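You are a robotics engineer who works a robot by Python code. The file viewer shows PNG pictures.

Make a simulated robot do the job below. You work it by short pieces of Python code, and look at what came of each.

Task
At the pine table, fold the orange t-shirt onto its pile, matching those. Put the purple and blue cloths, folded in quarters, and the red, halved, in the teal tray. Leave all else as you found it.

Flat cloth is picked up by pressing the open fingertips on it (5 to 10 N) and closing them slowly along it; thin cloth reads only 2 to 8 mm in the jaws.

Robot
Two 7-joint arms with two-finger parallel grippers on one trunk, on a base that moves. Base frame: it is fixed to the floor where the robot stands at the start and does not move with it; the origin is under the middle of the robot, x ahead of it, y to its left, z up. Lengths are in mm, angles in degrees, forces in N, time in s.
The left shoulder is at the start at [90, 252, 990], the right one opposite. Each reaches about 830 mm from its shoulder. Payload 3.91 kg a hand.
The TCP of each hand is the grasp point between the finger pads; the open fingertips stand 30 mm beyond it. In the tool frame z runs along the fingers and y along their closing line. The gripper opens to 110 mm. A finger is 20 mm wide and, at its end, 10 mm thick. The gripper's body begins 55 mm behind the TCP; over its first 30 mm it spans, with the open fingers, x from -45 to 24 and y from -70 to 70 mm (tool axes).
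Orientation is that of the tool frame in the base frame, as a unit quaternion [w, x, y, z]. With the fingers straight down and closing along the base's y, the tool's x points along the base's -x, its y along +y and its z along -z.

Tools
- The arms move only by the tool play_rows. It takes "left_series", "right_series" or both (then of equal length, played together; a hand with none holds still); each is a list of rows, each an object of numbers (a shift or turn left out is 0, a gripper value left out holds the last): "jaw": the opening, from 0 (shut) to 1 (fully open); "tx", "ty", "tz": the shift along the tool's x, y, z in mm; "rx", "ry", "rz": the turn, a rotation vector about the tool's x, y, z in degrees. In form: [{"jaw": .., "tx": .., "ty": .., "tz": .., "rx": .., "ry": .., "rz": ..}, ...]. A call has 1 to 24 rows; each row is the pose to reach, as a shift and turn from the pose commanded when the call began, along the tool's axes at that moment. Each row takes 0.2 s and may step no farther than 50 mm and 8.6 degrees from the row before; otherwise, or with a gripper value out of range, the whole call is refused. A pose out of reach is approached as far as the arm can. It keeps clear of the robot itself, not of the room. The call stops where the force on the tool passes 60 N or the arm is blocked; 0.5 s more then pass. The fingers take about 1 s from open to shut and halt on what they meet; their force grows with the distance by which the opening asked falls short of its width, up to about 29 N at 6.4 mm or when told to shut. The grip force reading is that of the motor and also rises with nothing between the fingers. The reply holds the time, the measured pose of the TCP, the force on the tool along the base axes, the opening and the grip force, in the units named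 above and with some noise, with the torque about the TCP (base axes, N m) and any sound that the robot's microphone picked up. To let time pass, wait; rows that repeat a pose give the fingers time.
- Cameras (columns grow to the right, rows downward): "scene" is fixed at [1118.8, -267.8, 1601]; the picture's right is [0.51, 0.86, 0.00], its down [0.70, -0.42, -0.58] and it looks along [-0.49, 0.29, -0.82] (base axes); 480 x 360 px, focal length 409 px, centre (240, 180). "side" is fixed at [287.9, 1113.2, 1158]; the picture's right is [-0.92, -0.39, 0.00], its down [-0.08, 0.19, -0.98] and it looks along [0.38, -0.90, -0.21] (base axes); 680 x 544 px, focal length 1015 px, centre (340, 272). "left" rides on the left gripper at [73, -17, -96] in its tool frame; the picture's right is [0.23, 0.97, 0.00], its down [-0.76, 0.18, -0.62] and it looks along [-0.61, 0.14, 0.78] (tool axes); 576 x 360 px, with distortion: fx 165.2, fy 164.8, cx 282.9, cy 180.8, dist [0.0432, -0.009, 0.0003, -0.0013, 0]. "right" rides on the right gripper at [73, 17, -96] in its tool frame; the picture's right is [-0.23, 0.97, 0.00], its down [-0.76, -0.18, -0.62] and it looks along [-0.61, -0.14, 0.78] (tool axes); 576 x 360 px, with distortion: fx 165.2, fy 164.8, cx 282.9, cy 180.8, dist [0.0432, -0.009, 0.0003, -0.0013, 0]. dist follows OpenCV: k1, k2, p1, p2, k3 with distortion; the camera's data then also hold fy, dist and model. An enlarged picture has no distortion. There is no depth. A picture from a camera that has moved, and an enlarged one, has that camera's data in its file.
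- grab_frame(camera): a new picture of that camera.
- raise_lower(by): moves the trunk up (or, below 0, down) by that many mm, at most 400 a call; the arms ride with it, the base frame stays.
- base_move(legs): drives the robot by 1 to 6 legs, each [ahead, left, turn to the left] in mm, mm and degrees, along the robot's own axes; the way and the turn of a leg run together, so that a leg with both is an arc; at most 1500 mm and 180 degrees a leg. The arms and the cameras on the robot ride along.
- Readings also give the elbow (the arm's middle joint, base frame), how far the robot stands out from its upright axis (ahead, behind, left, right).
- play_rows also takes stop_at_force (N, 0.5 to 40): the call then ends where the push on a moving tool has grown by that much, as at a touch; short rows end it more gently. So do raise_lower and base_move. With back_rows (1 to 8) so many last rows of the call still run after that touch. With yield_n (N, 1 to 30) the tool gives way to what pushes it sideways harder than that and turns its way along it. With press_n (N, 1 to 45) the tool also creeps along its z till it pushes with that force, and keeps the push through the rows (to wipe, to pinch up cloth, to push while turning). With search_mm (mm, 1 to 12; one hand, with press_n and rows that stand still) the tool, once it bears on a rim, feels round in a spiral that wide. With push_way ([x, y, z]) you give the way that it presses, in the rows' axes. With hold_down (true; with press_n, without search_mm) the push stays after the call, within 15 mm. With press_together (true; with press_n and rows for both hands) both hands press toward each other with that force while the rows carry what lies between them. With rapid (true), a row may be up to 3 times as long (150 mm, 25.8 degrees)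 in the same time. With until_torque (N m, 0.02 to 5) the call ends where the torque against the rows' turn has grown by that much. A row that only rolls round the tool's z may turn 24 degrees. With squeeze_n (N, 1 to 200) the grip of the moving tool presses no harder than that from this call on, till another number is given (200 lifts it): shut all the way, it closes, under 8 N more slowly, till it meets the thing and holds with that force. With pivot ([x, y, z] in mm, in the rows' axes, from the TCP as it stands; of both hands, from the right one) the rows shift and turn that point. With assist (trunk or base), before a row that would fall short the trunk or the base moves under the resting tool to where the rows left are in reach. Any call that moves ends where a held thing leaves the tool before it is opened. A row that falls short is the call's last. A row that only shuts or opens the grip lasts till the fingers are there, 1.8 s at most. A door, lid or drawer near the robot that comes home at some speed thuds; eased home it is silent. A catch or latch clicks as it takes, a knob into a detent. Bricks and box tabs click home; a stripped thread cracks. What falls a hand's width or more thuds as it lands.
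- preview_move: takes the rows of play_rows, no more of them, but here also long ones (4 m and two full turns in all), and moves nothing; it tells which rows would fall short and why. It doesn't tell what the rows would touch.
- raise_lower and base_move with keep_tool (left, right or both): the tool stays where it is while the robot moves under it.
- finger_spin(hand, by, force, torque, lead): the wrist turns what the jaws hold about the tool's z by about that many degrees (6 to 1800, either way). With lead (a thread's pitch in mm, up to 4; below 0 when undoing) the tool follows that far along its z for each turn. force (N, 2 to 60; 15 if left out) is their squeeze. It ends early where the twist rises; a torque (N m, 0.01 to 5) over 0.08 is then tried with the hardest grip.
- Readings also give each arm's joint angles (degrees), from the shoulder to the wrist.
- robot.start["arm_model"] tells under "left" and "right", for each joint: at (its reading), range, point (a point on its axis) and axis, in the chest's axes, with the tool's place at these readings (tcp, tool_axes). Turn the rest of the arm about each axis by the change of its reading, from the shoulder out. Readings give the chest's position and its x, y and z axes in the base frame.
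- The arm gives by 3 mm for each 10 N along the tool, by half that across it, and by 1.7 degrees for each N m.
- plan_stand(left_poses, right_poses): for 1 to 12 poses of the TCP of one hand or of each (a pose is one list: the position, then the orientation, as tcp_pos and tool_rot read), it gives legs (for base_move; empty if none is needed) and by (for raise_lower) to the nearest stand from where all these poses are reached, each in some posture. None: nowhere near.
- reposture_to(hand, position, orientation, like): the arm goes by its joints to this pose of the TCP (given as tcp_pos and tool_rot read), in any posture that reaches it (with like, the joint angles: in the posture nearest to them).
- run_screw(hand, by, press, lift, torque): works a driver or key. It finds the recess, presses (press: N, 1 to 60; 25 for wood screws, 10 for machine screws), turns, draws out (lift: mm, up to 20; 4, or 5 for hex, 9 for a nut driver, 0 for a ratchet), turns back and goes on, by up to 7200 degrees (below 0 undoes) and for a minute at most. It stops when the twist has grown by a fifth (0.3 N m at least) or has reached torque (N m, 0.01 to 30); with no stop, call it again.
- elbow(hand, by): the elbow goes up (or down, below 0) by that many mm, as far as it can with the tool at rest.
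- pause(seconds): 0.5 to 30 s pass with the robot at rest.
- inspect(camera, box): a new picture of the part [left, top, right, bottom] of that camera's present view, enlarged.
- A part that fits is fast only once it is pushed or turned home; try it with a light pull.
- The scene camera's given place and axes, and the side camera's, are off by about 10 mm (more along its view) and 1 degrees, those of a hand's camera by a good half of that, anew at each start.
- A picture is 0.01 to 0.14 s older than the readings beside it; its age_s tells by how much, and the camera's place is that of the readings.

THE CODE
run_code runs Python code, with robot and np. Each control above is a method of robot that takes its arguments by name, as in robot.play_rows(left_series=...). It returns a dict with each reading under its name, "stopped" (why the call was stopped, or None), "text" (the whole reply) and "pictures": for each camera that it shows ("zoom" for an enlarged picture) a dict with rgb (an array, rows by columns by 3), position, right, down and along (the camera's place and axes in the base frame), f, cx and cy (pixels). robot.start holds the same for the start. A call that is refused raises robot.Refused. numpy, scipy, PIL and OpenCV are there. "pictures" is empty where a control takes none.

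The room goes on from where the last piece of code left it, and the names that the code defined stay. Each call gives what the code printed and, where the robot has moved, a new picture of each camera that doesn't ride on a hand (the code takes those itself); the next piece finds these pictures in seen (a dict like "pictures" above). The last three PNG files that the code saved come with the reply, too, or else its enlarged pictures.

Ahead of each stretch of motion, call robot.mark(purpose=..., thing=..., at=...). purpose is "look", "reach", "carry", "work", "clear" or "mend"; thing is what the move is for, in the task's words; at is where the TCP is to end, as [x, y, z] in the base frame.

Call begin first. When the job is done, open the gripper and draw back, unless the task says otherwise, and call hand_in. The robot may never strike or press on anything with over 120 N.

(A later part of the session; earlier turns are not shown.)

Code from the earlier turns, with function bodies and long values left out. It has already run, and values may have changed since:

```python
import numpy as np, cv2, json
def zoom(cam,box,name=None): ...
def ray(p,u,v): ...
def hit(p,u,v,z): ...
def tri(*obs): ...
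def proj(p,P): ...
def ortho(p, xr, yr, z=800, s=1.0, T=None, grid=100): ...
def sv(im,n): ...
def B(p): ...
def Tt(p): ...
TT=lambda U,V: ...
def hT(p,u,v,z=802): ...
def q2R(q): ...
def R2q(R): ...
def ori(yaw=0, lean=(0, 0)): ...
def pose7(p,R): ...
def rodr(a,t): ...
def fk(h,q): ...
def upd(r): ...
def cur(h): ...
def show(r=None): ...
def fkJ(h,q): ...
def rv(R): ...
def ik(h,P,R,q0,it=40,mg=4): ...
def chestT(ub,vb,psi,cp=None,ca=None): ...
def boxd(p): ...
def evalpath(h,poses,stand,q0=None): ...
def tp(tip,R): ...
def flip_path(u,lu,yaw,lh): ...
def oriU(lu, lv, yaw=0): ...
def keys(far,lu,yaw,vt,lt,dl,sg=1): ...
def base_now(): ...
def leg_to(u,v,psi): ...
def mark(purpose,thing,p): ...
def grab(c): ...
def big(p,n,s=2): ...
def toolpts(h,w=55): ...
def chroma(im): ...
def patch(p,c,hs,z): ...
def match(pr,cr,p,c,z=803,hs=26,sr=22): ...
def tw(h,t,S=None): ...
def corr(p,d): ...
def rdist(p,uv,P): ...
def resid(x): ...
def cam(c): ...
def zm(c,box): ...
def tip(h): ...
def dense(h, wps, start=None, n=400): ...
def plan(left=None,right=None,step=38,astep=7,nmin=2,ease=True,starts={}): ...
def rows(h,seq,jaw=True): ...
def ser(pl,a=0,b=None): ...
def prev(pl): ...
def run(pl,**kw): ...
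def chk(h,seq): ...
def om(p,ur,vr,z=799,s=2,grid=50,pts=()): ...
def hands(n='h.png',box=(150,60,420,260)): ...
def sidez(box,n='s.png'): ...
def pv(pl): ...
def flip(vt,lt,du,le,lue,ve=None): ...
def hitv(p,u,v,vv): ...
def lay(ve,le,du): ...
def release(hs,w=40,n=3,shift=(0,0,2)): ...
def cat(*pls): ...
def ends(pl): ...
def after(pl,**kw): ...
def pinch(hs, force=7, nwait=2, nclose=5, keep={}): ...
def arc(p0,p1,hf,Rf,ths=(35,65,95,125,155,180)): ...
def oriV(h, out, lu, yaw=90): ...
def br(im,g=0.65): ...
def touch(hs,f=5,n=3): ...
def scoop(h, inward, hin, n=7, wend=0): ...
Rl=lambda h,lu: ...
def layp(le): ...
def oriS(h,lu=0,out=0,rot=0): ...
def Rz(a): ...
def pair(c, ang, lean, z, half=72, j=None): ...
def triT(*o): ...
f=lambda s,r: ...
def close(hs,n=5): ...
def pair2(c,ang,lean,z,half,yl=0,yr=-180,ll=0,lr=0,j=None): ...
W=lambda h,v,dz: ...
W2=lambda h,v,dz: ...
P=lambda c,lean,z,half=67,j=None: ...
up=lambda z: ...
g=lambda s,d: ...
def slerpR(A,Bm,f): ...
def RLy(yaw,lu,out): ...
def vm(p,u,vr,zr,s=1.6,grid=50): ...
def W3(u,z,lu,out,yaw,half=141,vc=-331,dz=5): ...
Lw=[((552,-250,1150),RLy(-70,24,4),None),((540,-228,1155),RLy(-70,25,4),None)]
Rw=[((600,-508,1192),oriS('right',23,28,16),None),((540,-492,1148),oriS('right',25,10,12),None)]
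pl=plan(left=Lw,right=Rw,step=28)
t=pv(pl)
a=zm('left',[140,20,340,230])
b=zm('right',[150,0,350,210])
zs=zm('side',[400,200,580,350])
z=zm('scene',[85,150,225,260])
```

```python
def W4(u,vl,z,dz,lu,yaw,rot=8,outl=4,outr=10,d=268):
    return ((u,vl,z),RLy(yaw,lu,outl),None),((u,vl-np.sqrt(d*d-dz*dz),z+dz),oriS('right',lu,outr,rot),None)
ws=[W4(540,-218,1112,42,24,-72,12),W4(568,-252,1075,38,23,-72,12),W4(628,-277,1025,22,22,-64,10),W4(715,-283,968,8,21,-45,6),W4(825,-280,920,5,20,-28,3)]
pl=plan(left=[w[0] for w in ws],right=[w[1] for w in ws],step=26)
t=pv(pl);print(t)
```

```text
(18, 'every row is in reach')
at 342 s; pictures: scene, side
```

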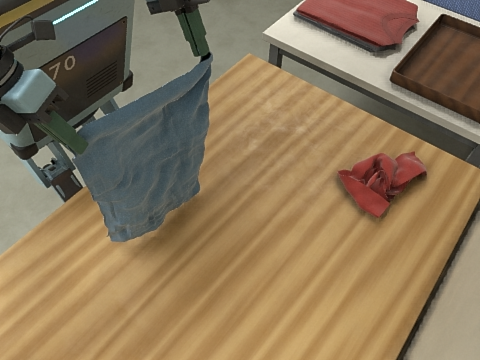

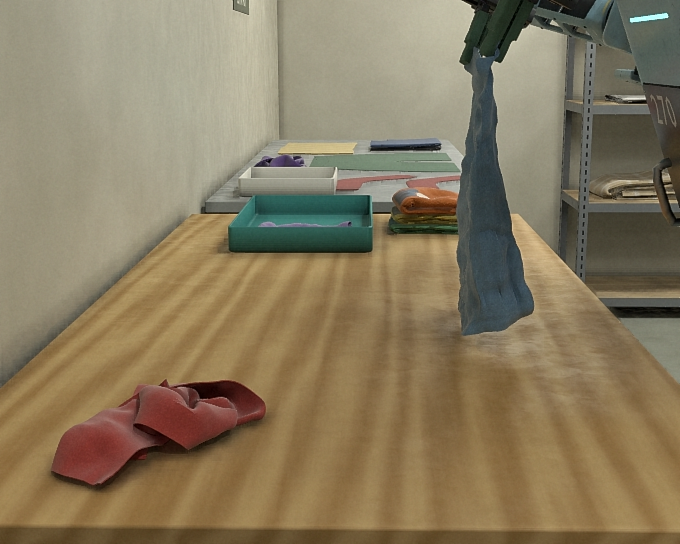

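```python
mark('work','blue cloth',pl['left'][-1][0])
k=9
p1={h:s[:k] for h,s in pl.items()};p2={h:s[k:] for h,s in pl.items()}
run(p1);show()
a=cam('left');b=cam('right');sv(cv2.resize(np.vstack([a['rgb'],b['rgb']]),None,fx=1.5,fy=1.5),'a.png')
zs=zm('side',[370,130,590,380]);sv(cv2.resize(br(zs['rgb'],.7),None,fx=1.4,fy=1.4),'b.png')
z=zm('scene',[60,110,260,300]);big(z,'c.png',2)
```

```text
left tcp [ 627.9 -276.7 1044. ] tip [ 639.2 -278.8 1016.3] z [ 0.37 -0.07 -0.92] y [0.82 0.49 0.3 ] F [-0.  -0.9  0.3] w 1.8 g 28.8 q [114.7, 26.2, -90.0, 120.5, -107.8, 87.2, -147.1]
right tcp [ 629.7 -553.1 1063.5] tip [ 639.9 -546.  1036.2] z [ 0.34  0.24 -0.91] y [0.91 0.15 0.38] F [-0.7 -0.1  0.2] w 1.8 g 28.8 q [110.9, 63.8, -82.3, 129.7, -97.5, 75.5, -33.7]
base [ 198. -331.] hd 0.4 t 344.2 chest [ 221. -330. 1202.]
at 345 s; pictures: scene, side, a.png, b.png, c.png
```

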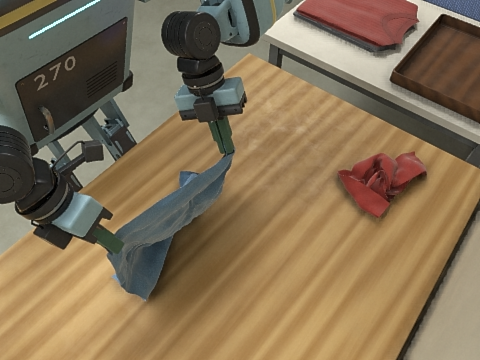

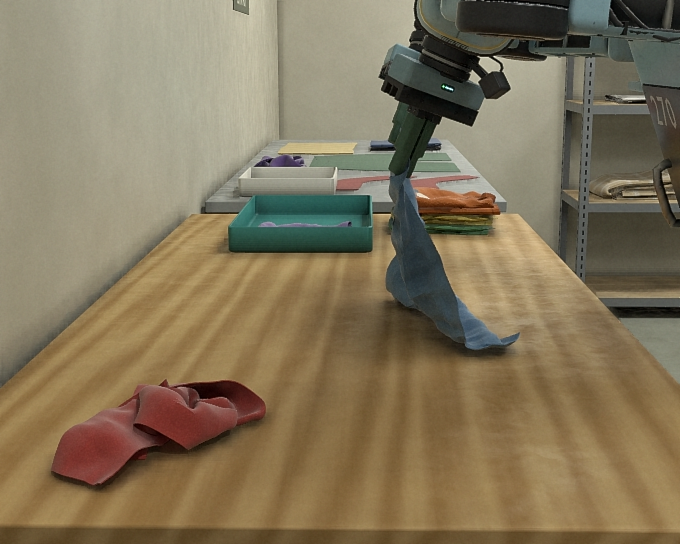

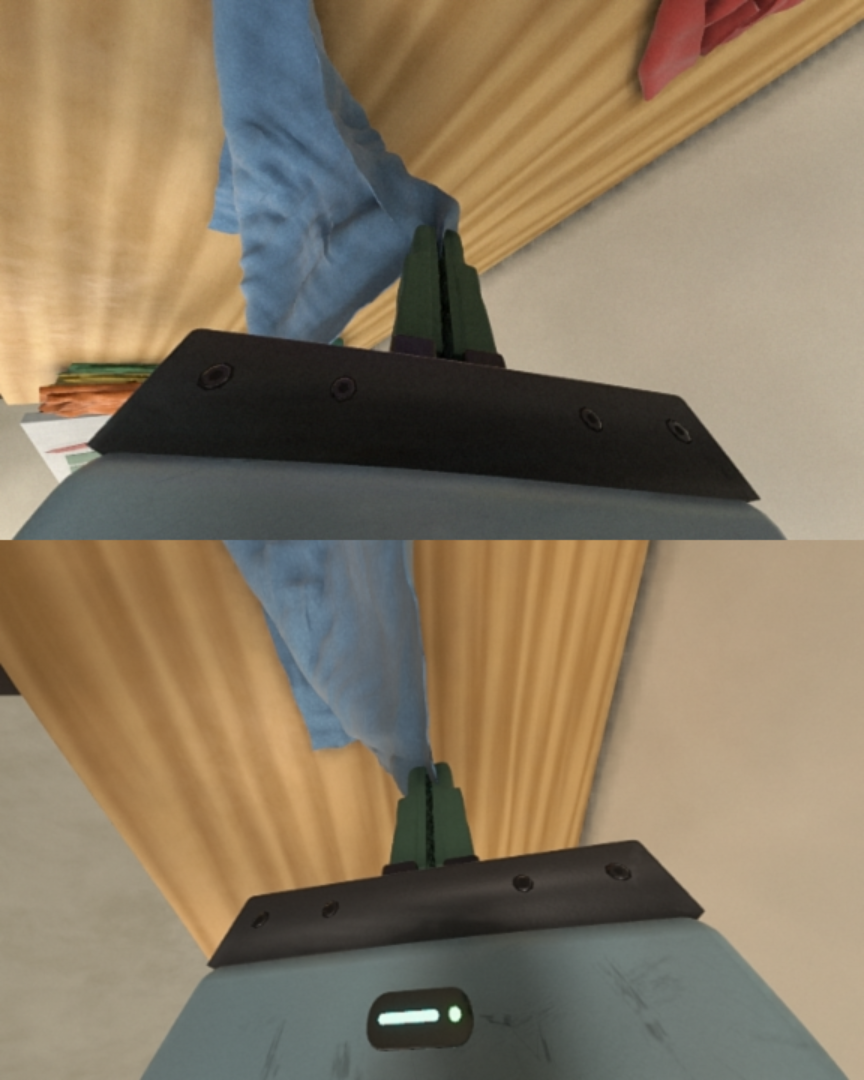

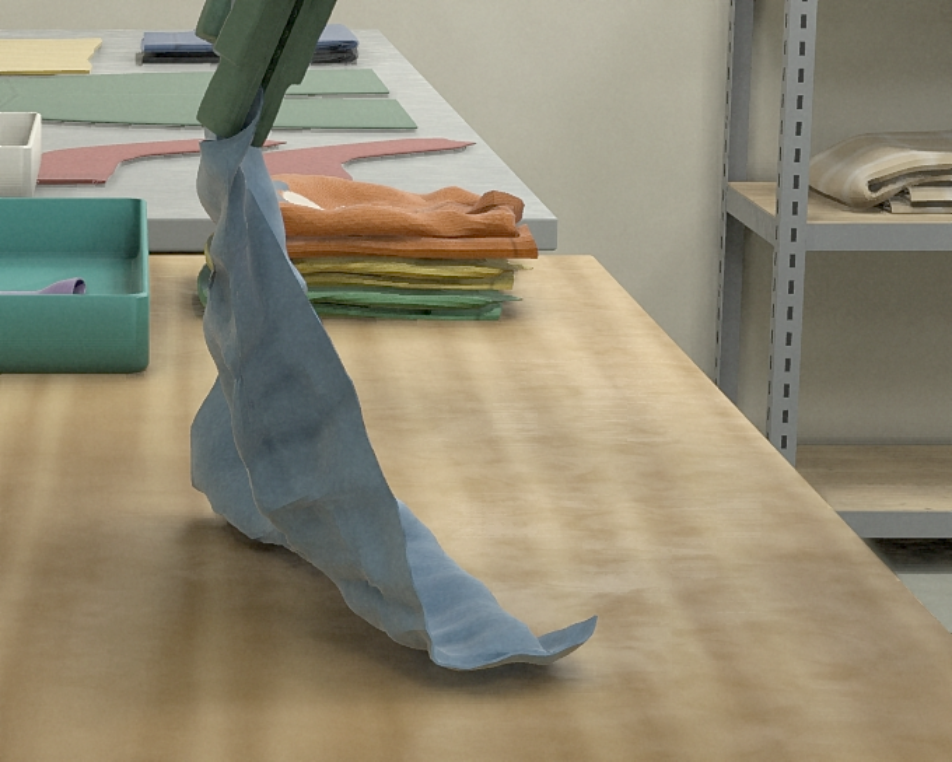

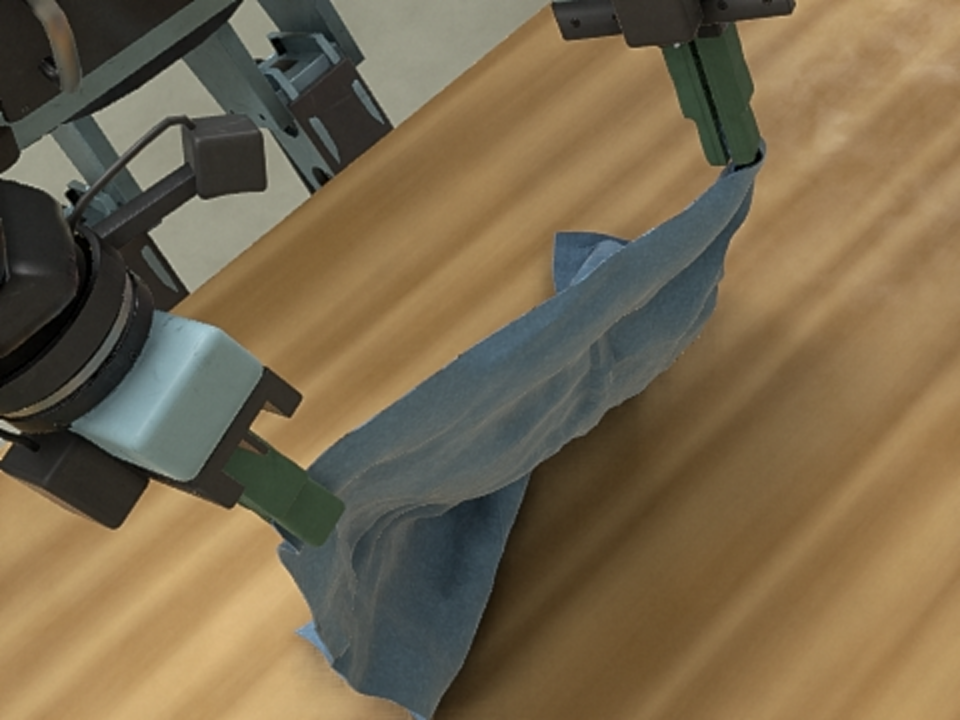

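```python
run(p2);show()
a=cam('left');b=cam('right');sv(cv2.resize(np.vstack([a['rgb'],b['rgb']]),None,fx=1.5,fy=1.5),'a.png')
zs=zm('side',[240,200,560,400]);sv(cv2.resize(br(zs['rgb'],.7),None,fx=1.5,fy=1.5),'b.png')
z=zm('scene',[80,140,340,360]);sv(np.hstack([om(z,(450,900),(-620,-200),s=1.6),cv2.resize(z['rgb'],(960,720))]),'c.png')
```

```text
left tcp [ 815.4 -277.7  947.4] tip [ 825.4 -279.7  919.2] z [ 0.34 -0.07 -0.94] y [0.47 0.88 0.1 ] F [ 0.1 -0.5  0.2] w 1.8 g 28.8 q [102.8, 14.5, -90.2, 72.7, -111.5, 72.4, -148.0]
right tcp [ 814.5 -555.1  951.7] tip [ 824.2 -549.5  923.9] z [ 0.33  0.19 -0.93] y [0.94 0.05 0.34] F [-0.6  0.2  0. ] w 1.8 g 28.8 q [101.1, 41.5, -87.3, 84.1, -101.9, 64.5, -50.2]
base [ 198. -331.] hd 0.4 t 346.9 chest [ 221. -330. 1202.]
at 347 s; pictures: scene, side, a.png, b.png, c.png
```

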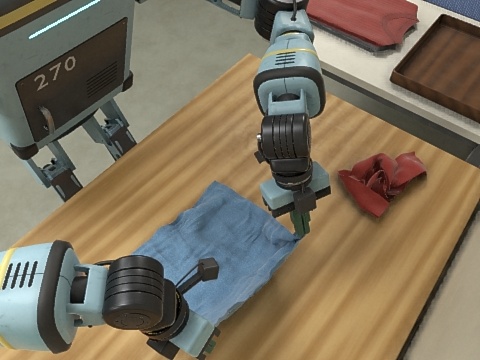

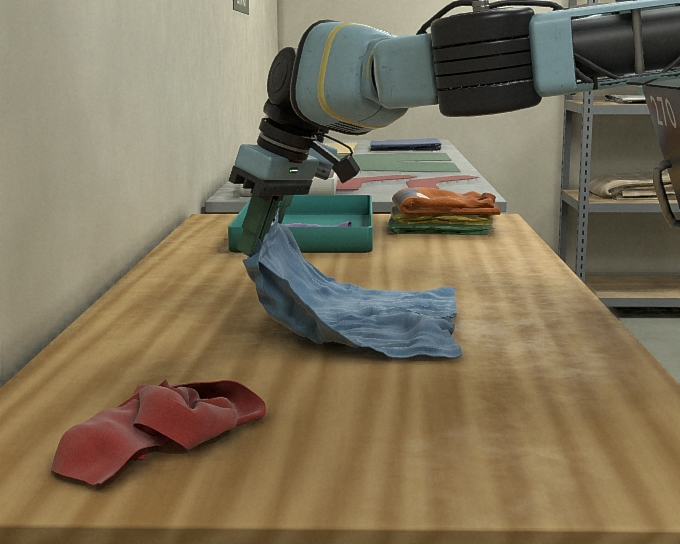

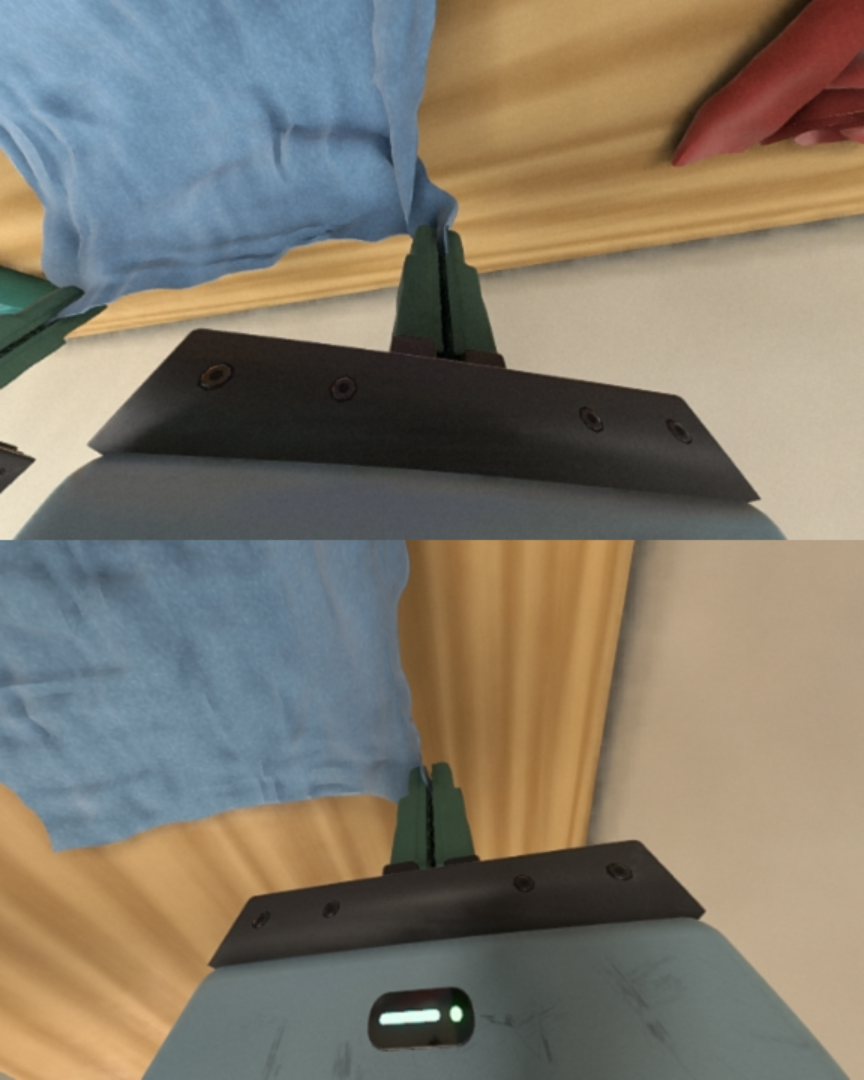

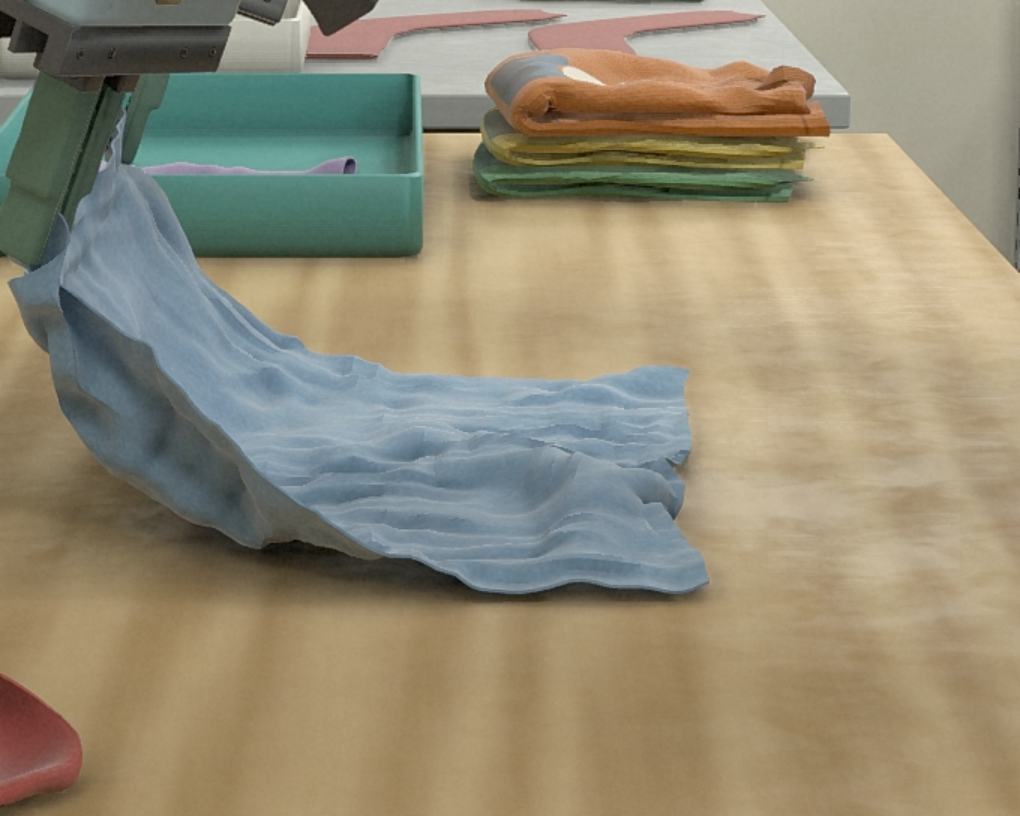

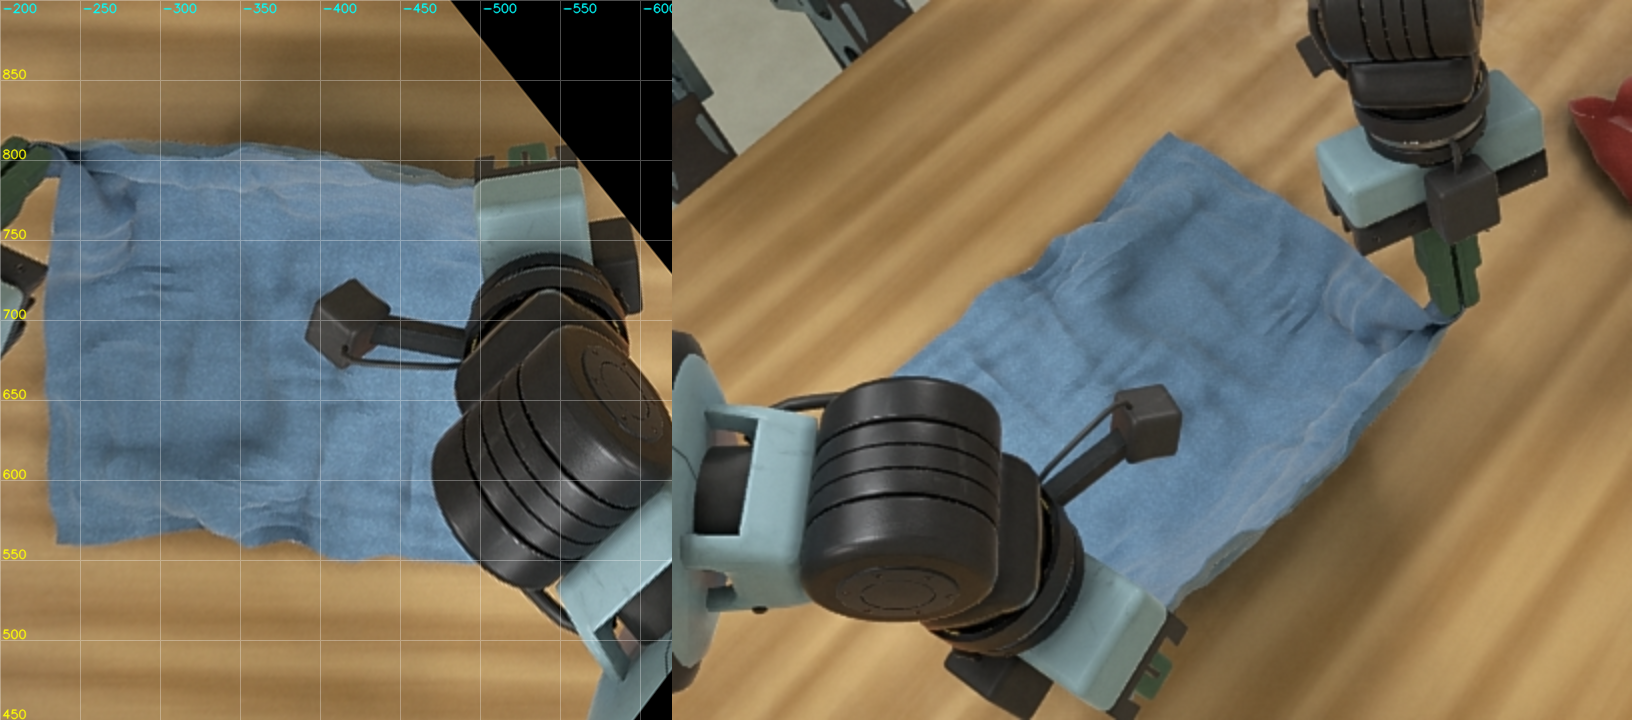

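```python
rb=zm('right',[0,100,300,300]);sv(om(rb,(500,800),(-620,-380),s=2.5,z=804),'a.png')
print('NR right cam',hT(b,55/1.5,(851-540)/1.5,806),'side',hT(zs,688/1.5,369/1.5,803),triT((b,55/1.5,(851-540)/1.5),(zs,688/1.5,369/1.5)))
print('NL',triT((z,(1170-672)/2,133/2),(zs,708/1.5,582/1.5)))
a1,b1=hands('b.png',box=(235,100,345,200))
z1=zm('side',[230,215,320,330]);z2=zm('scene',[265,200,325,270]);sv(np.hstack([br(z1['rgb'],.7),cv2.resize(z2['rgb'],(725,544))]),'c.png')
```

```text
NR right cam [ 543. -568.  806.] side [ 543. -581.  803.] (array([ 544., -567.,  806.]), [0.2, 0.2])
NL (array([ 562., -236.,  801.]), [1.5, 1.5])
at 347 s; pictures: a.png, b.png, c.png
```

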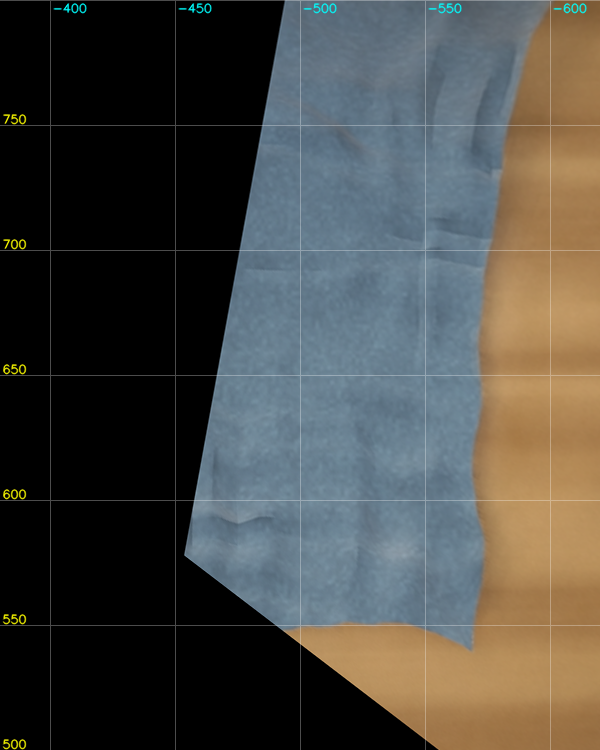

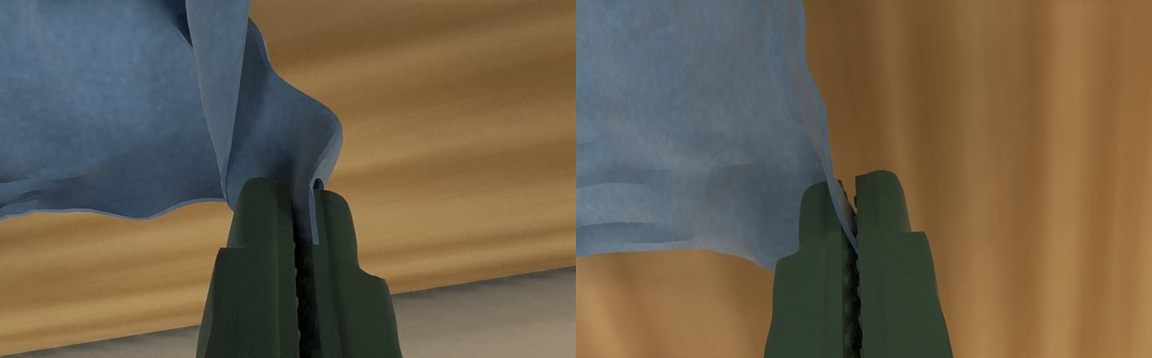

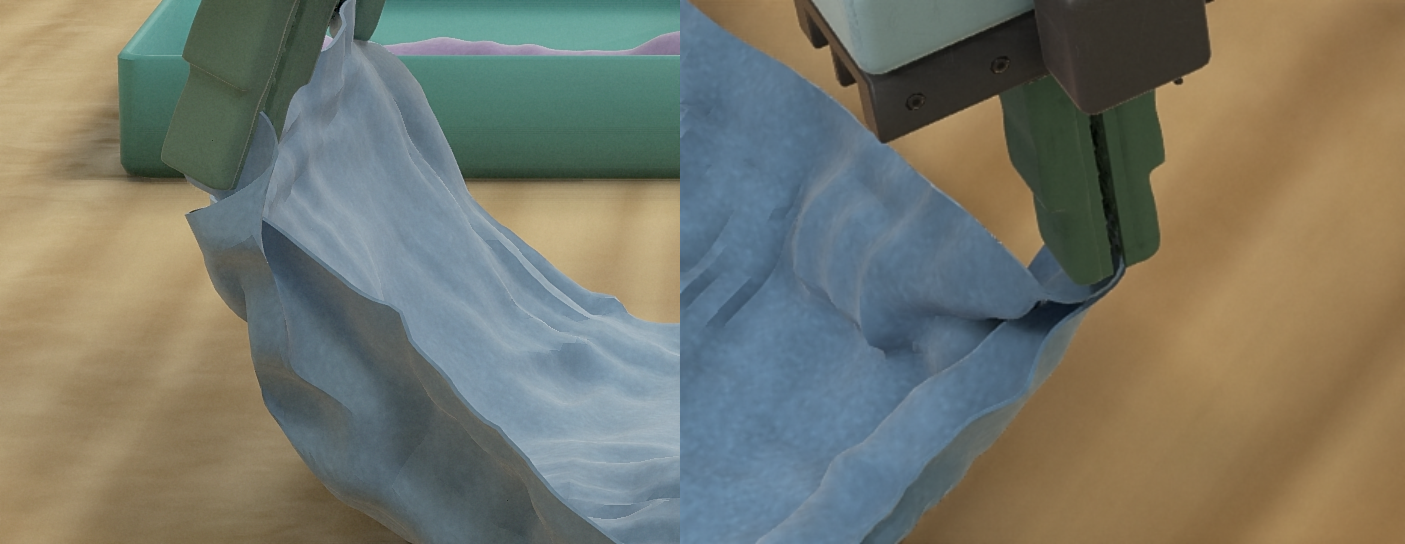

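```python
def W5(uL,uR,vl,z,lu,yaw,rot=0,outl=4,outr=10,d=272,dz=5):
    return ((uL,vl,z),RLy(yaw,lu,outl),None),((uR,vl-d,z+dz),oriS('right',lu,outr,rot),None)
ws=[W5(740,733,-281,928,20,-48),W5(660,648,-283,915,20,-64,-2),W5(602,588,-285,872,20,-76,-3),W5(574,559,-286,818,20,-82,-3)]
pl=plan(left=[w[0] for w in ws],right=[w[1] for w in ws],step=28)
t=pv(pl);print(t)
if 'every row' in t[1]:
    mark('work','blue cloth',pl['left'][-1][0])
    run(pl);show()
    a,b=hands('a.png',box=(150,40,420,260))
    zs=zm('side',[290,240,520,400]);sv(cv2.resize(br(zs['rgb'],.7),None,fx=1.5,fy=1.5),'b.png')
    z=zm('scene',[80,140,320,360]);sv(np.hstack([om(z,(450,900),(-620,-200),s=1.6,z=805),cv2.resize(z['rgb'],(960,720))]),'c.png')
```

```text
(13, 'every row is in reach')
left tcp [ 563.7 -285.3  845.8] tip [ 574.  -287.4  817.7] z [ 0.34 -0.07 -0.94] y [0.93 0.14 0.33] F [ 0.1 -0.7  0.6] w 1.8 g 28.9 q [97.7, 21.3, -110.9, 121.3, -135.1, 77.2, -152.6]
right tcp [ 548.4 -561.7  851.4] tip [ 558.6 -557.   823.6] z [ 0.34  0.16 -0.93] y [ 0.94 -0.05  0.34] F [-0.7 -0.2  0. ] w 1.8 g 29.1 q [84.6, 65.6, -99.8, 136.4, -141.5, 63.2, -5.6]
base [ 198. -331.] hd 0.4 t 350.3 chest [ 221. -330. 1201.]
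at 351 s; pictures: scene, side, a.png, b.png, c.png
```

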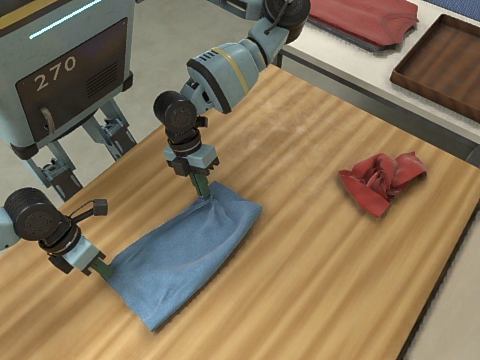

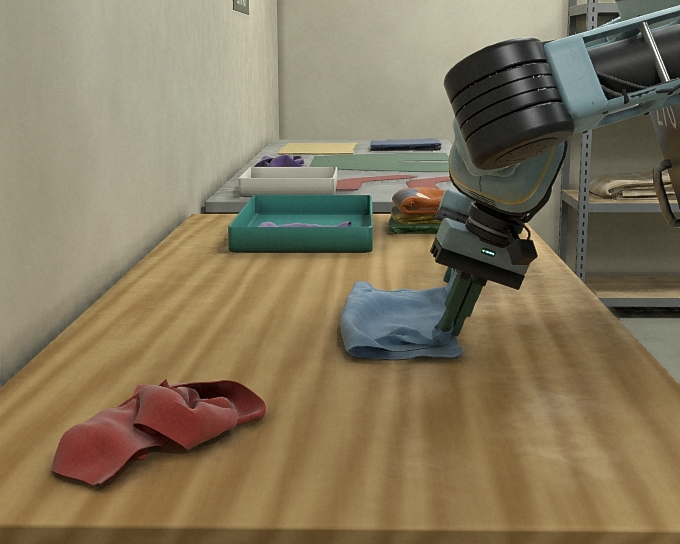

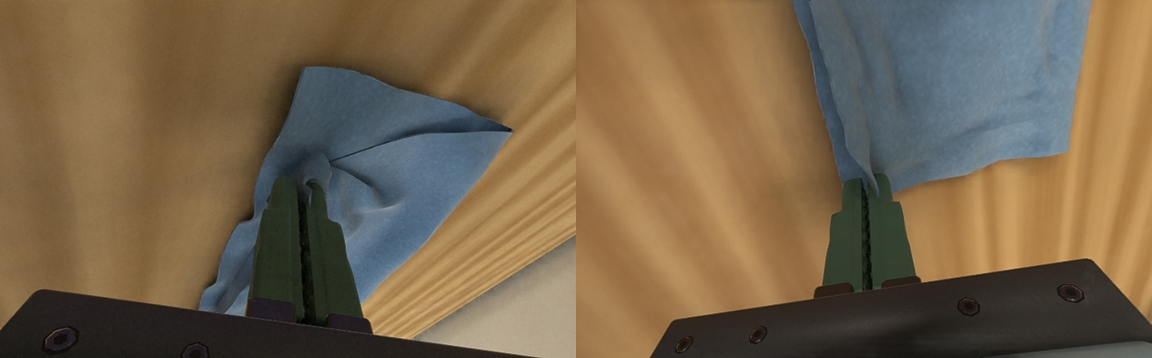

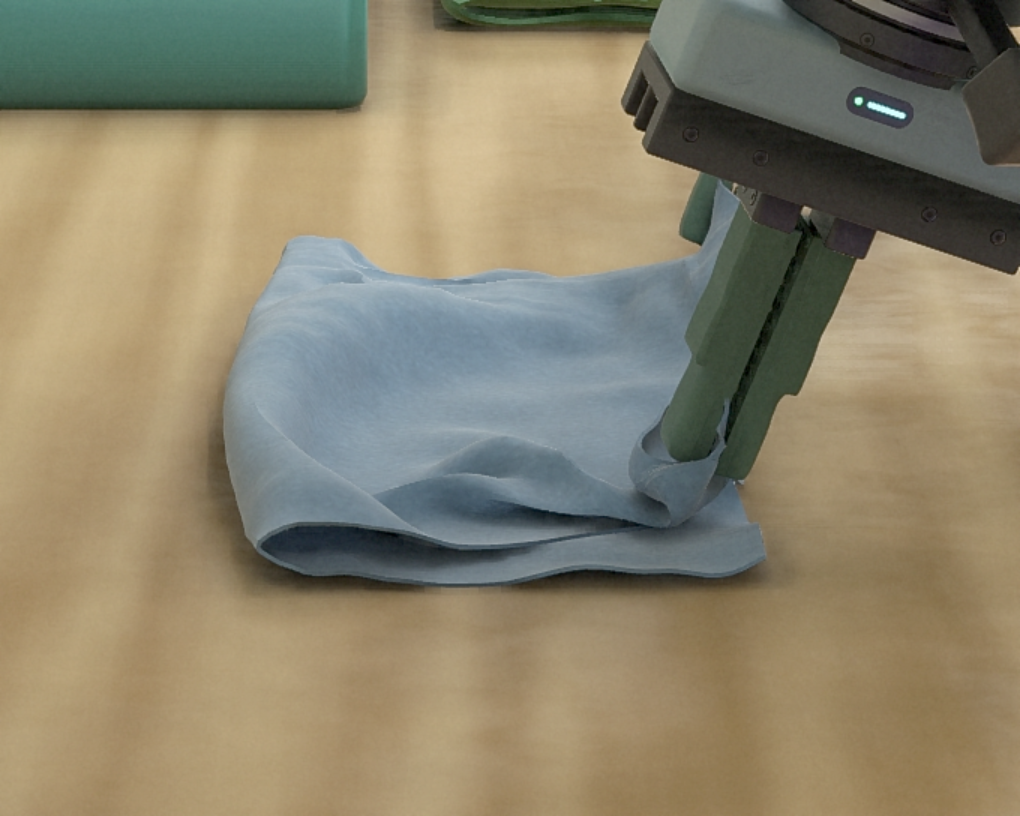

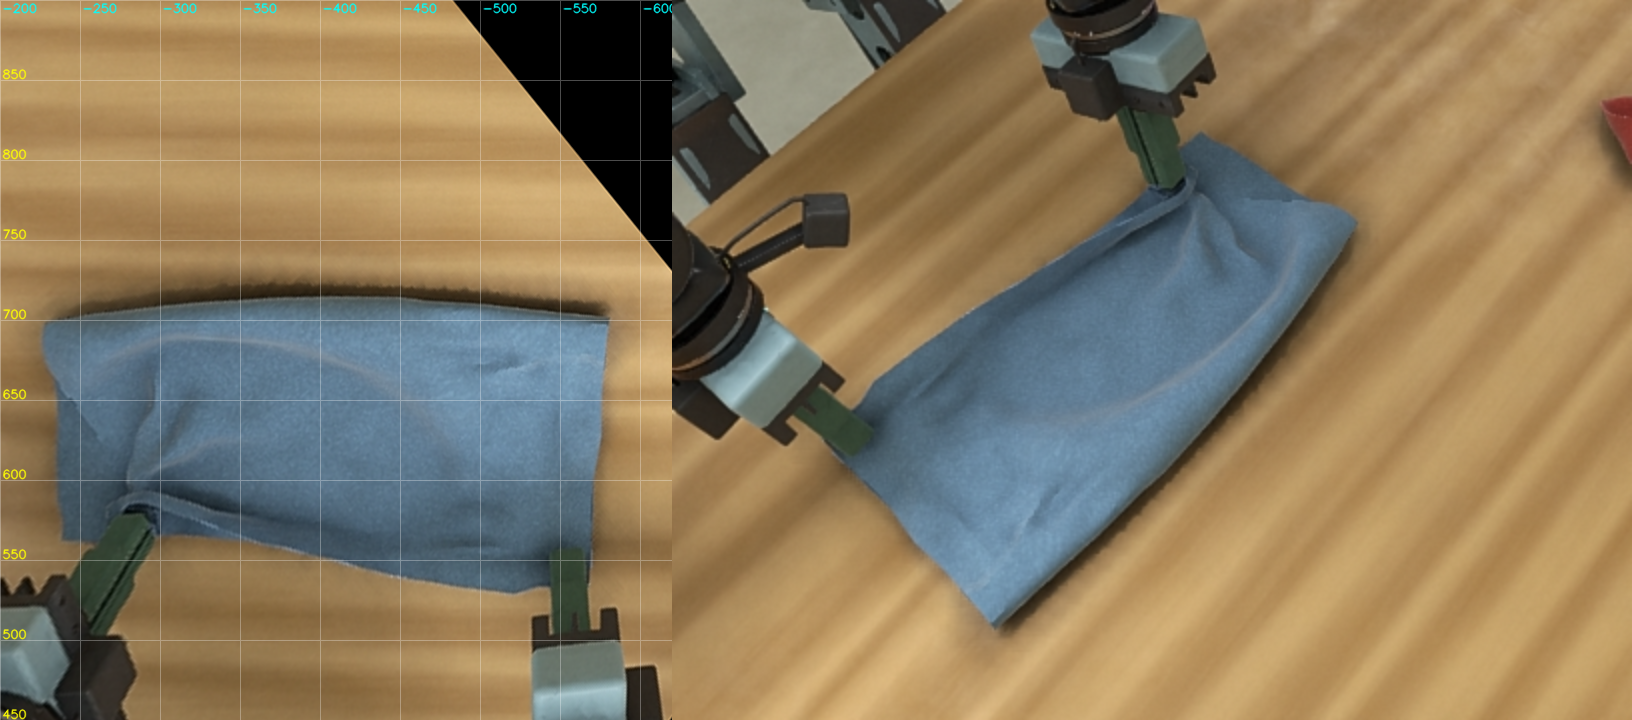

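```python
a=zm('left',[255,120,345,200]);sv(cv2.resize(br(a['rgb'],.7),None,fx=1.8,fy=1.8),'a.png')
zs=zm('side',[400,305,475,365]);sv(cv2.resize(br(zs['rgb'],.7),None,fx=1.5,fy=1.5),'b.png')
z=zm('scene',[175,175,235,225]);sv(cv2.resize(br(z['rgb'],.8),None,fx=2,fy=2),'c.png')
```

```text
at 351 s; pictures: a.png, b.png, c.png
```

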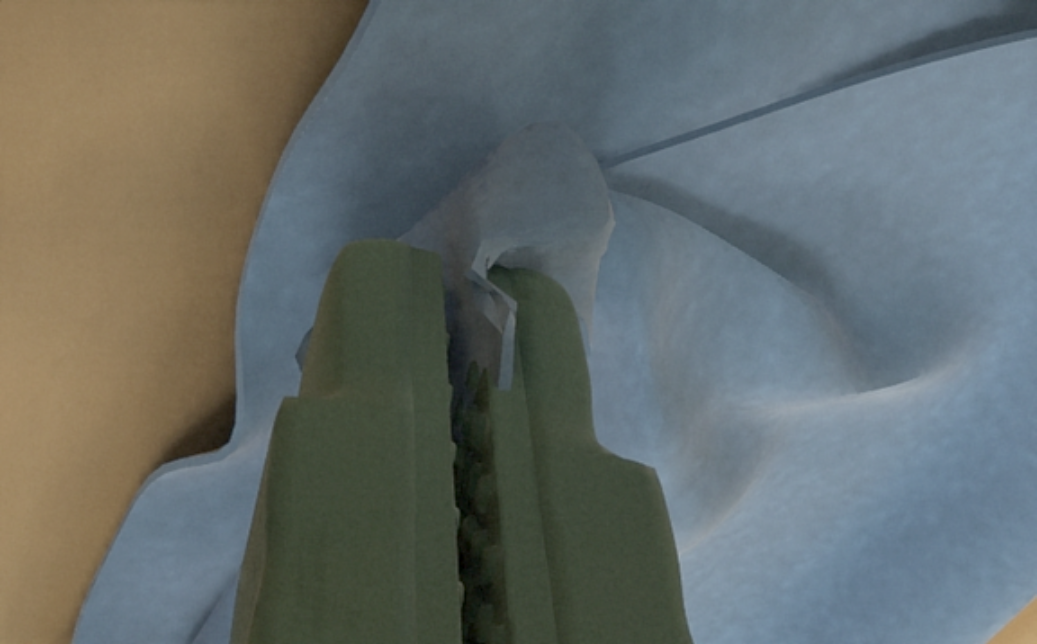

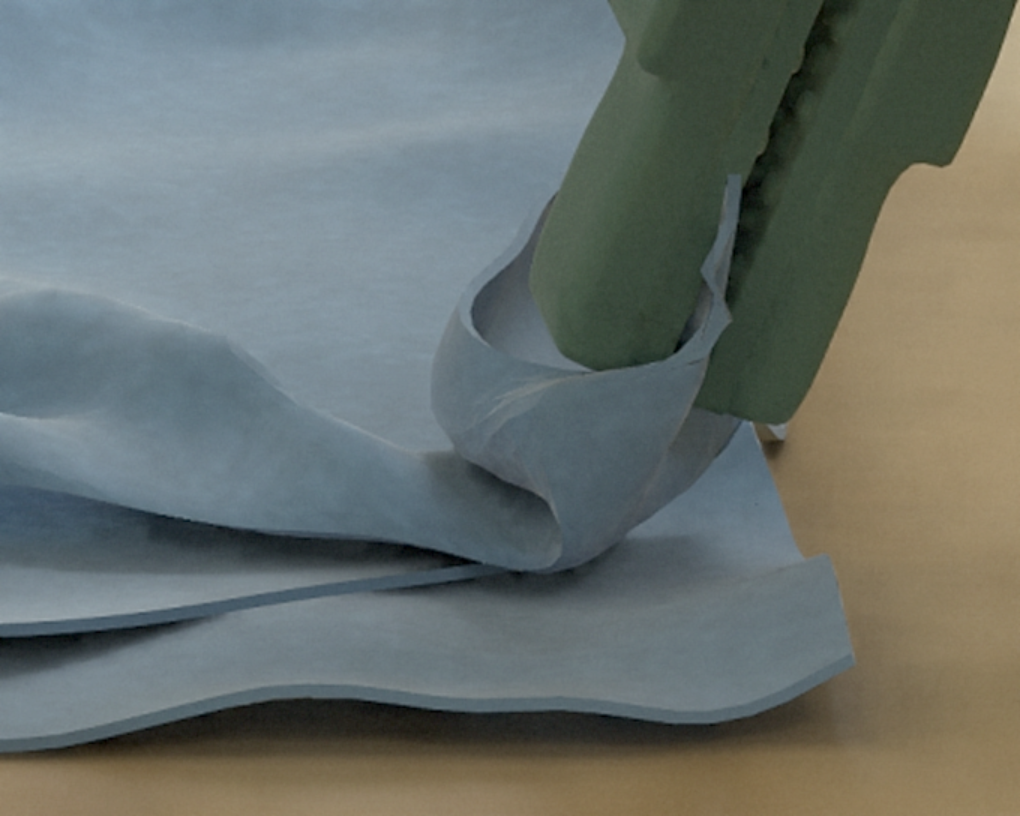

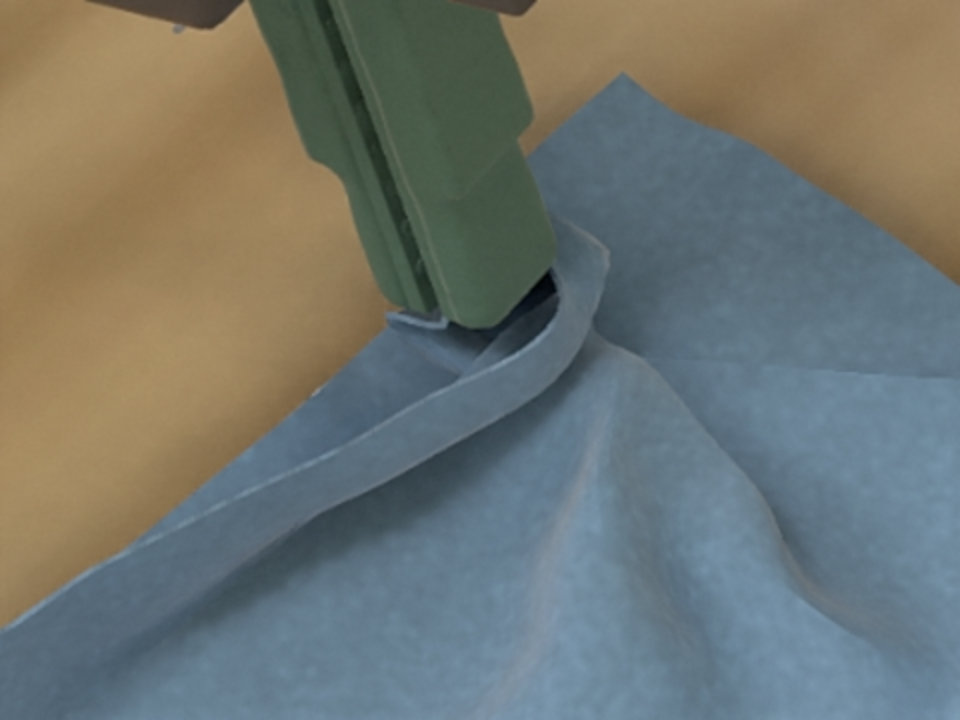

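```python
p0=tip('left');R0=cur('left')[1]
pl=plan(left=[(p0+[0,1,3],R0,12),(p0+[-6,8,22],R0,16),(p0+[-14,22,62],RLy(-70,14,4),24)],step=14)
mark('clear','blue cloth',pl['left'][-1][0])
run(pl);show()
a=zm('left',[200,70,400,220]);sv(cv2.resize(br(a['rgb'],.7),None,fx=1.8,fy=1.8),'a.png')
zs=zm('side',[370,285,490,375]);sv(cv2.resize(br(zs['rgb'],.7),None,fx=1.5,fy=1.5),'b.png')
z=zm('scene',[165,165,255,240]);sv(np.hstack([om(z,(520,700),(-380,-200),s=4,z=806,grid=20),cv2.resize(z['rgb'],(960,720))]),'c.png')
```

```text
left tcp [ 553.1 -263.   908.9] tip [ 560.3 -264.9  879.9] z [ 0.24 -0.07 -0.97] y [0.92 0.34 0.21] F [ 0.  -0.5  0.1] w 22.8 g 0.1 q [102.3, 27.4, -102.5, 127.9, -120.4, 81.2, -146.2]
right tcp [ 548.4 -561.9  851.2] tip [ 558.5 -557.2  823.4] z [ 0.34  0.16 -0.93] y [ 0.94 -0.05  0.34] F [-0.7 -0.2 -0.3] w 1.8 g 29.2 q [84.6, 65.6, -99.8, 136.4, -141.4, 63.2, -5.7]
base [ 198. -331.] hd 0.4 t 352.4 chest [ 221. -330. 1201.]
at 352 s; pictures: scene, side, a.png, b.png, c.png
```

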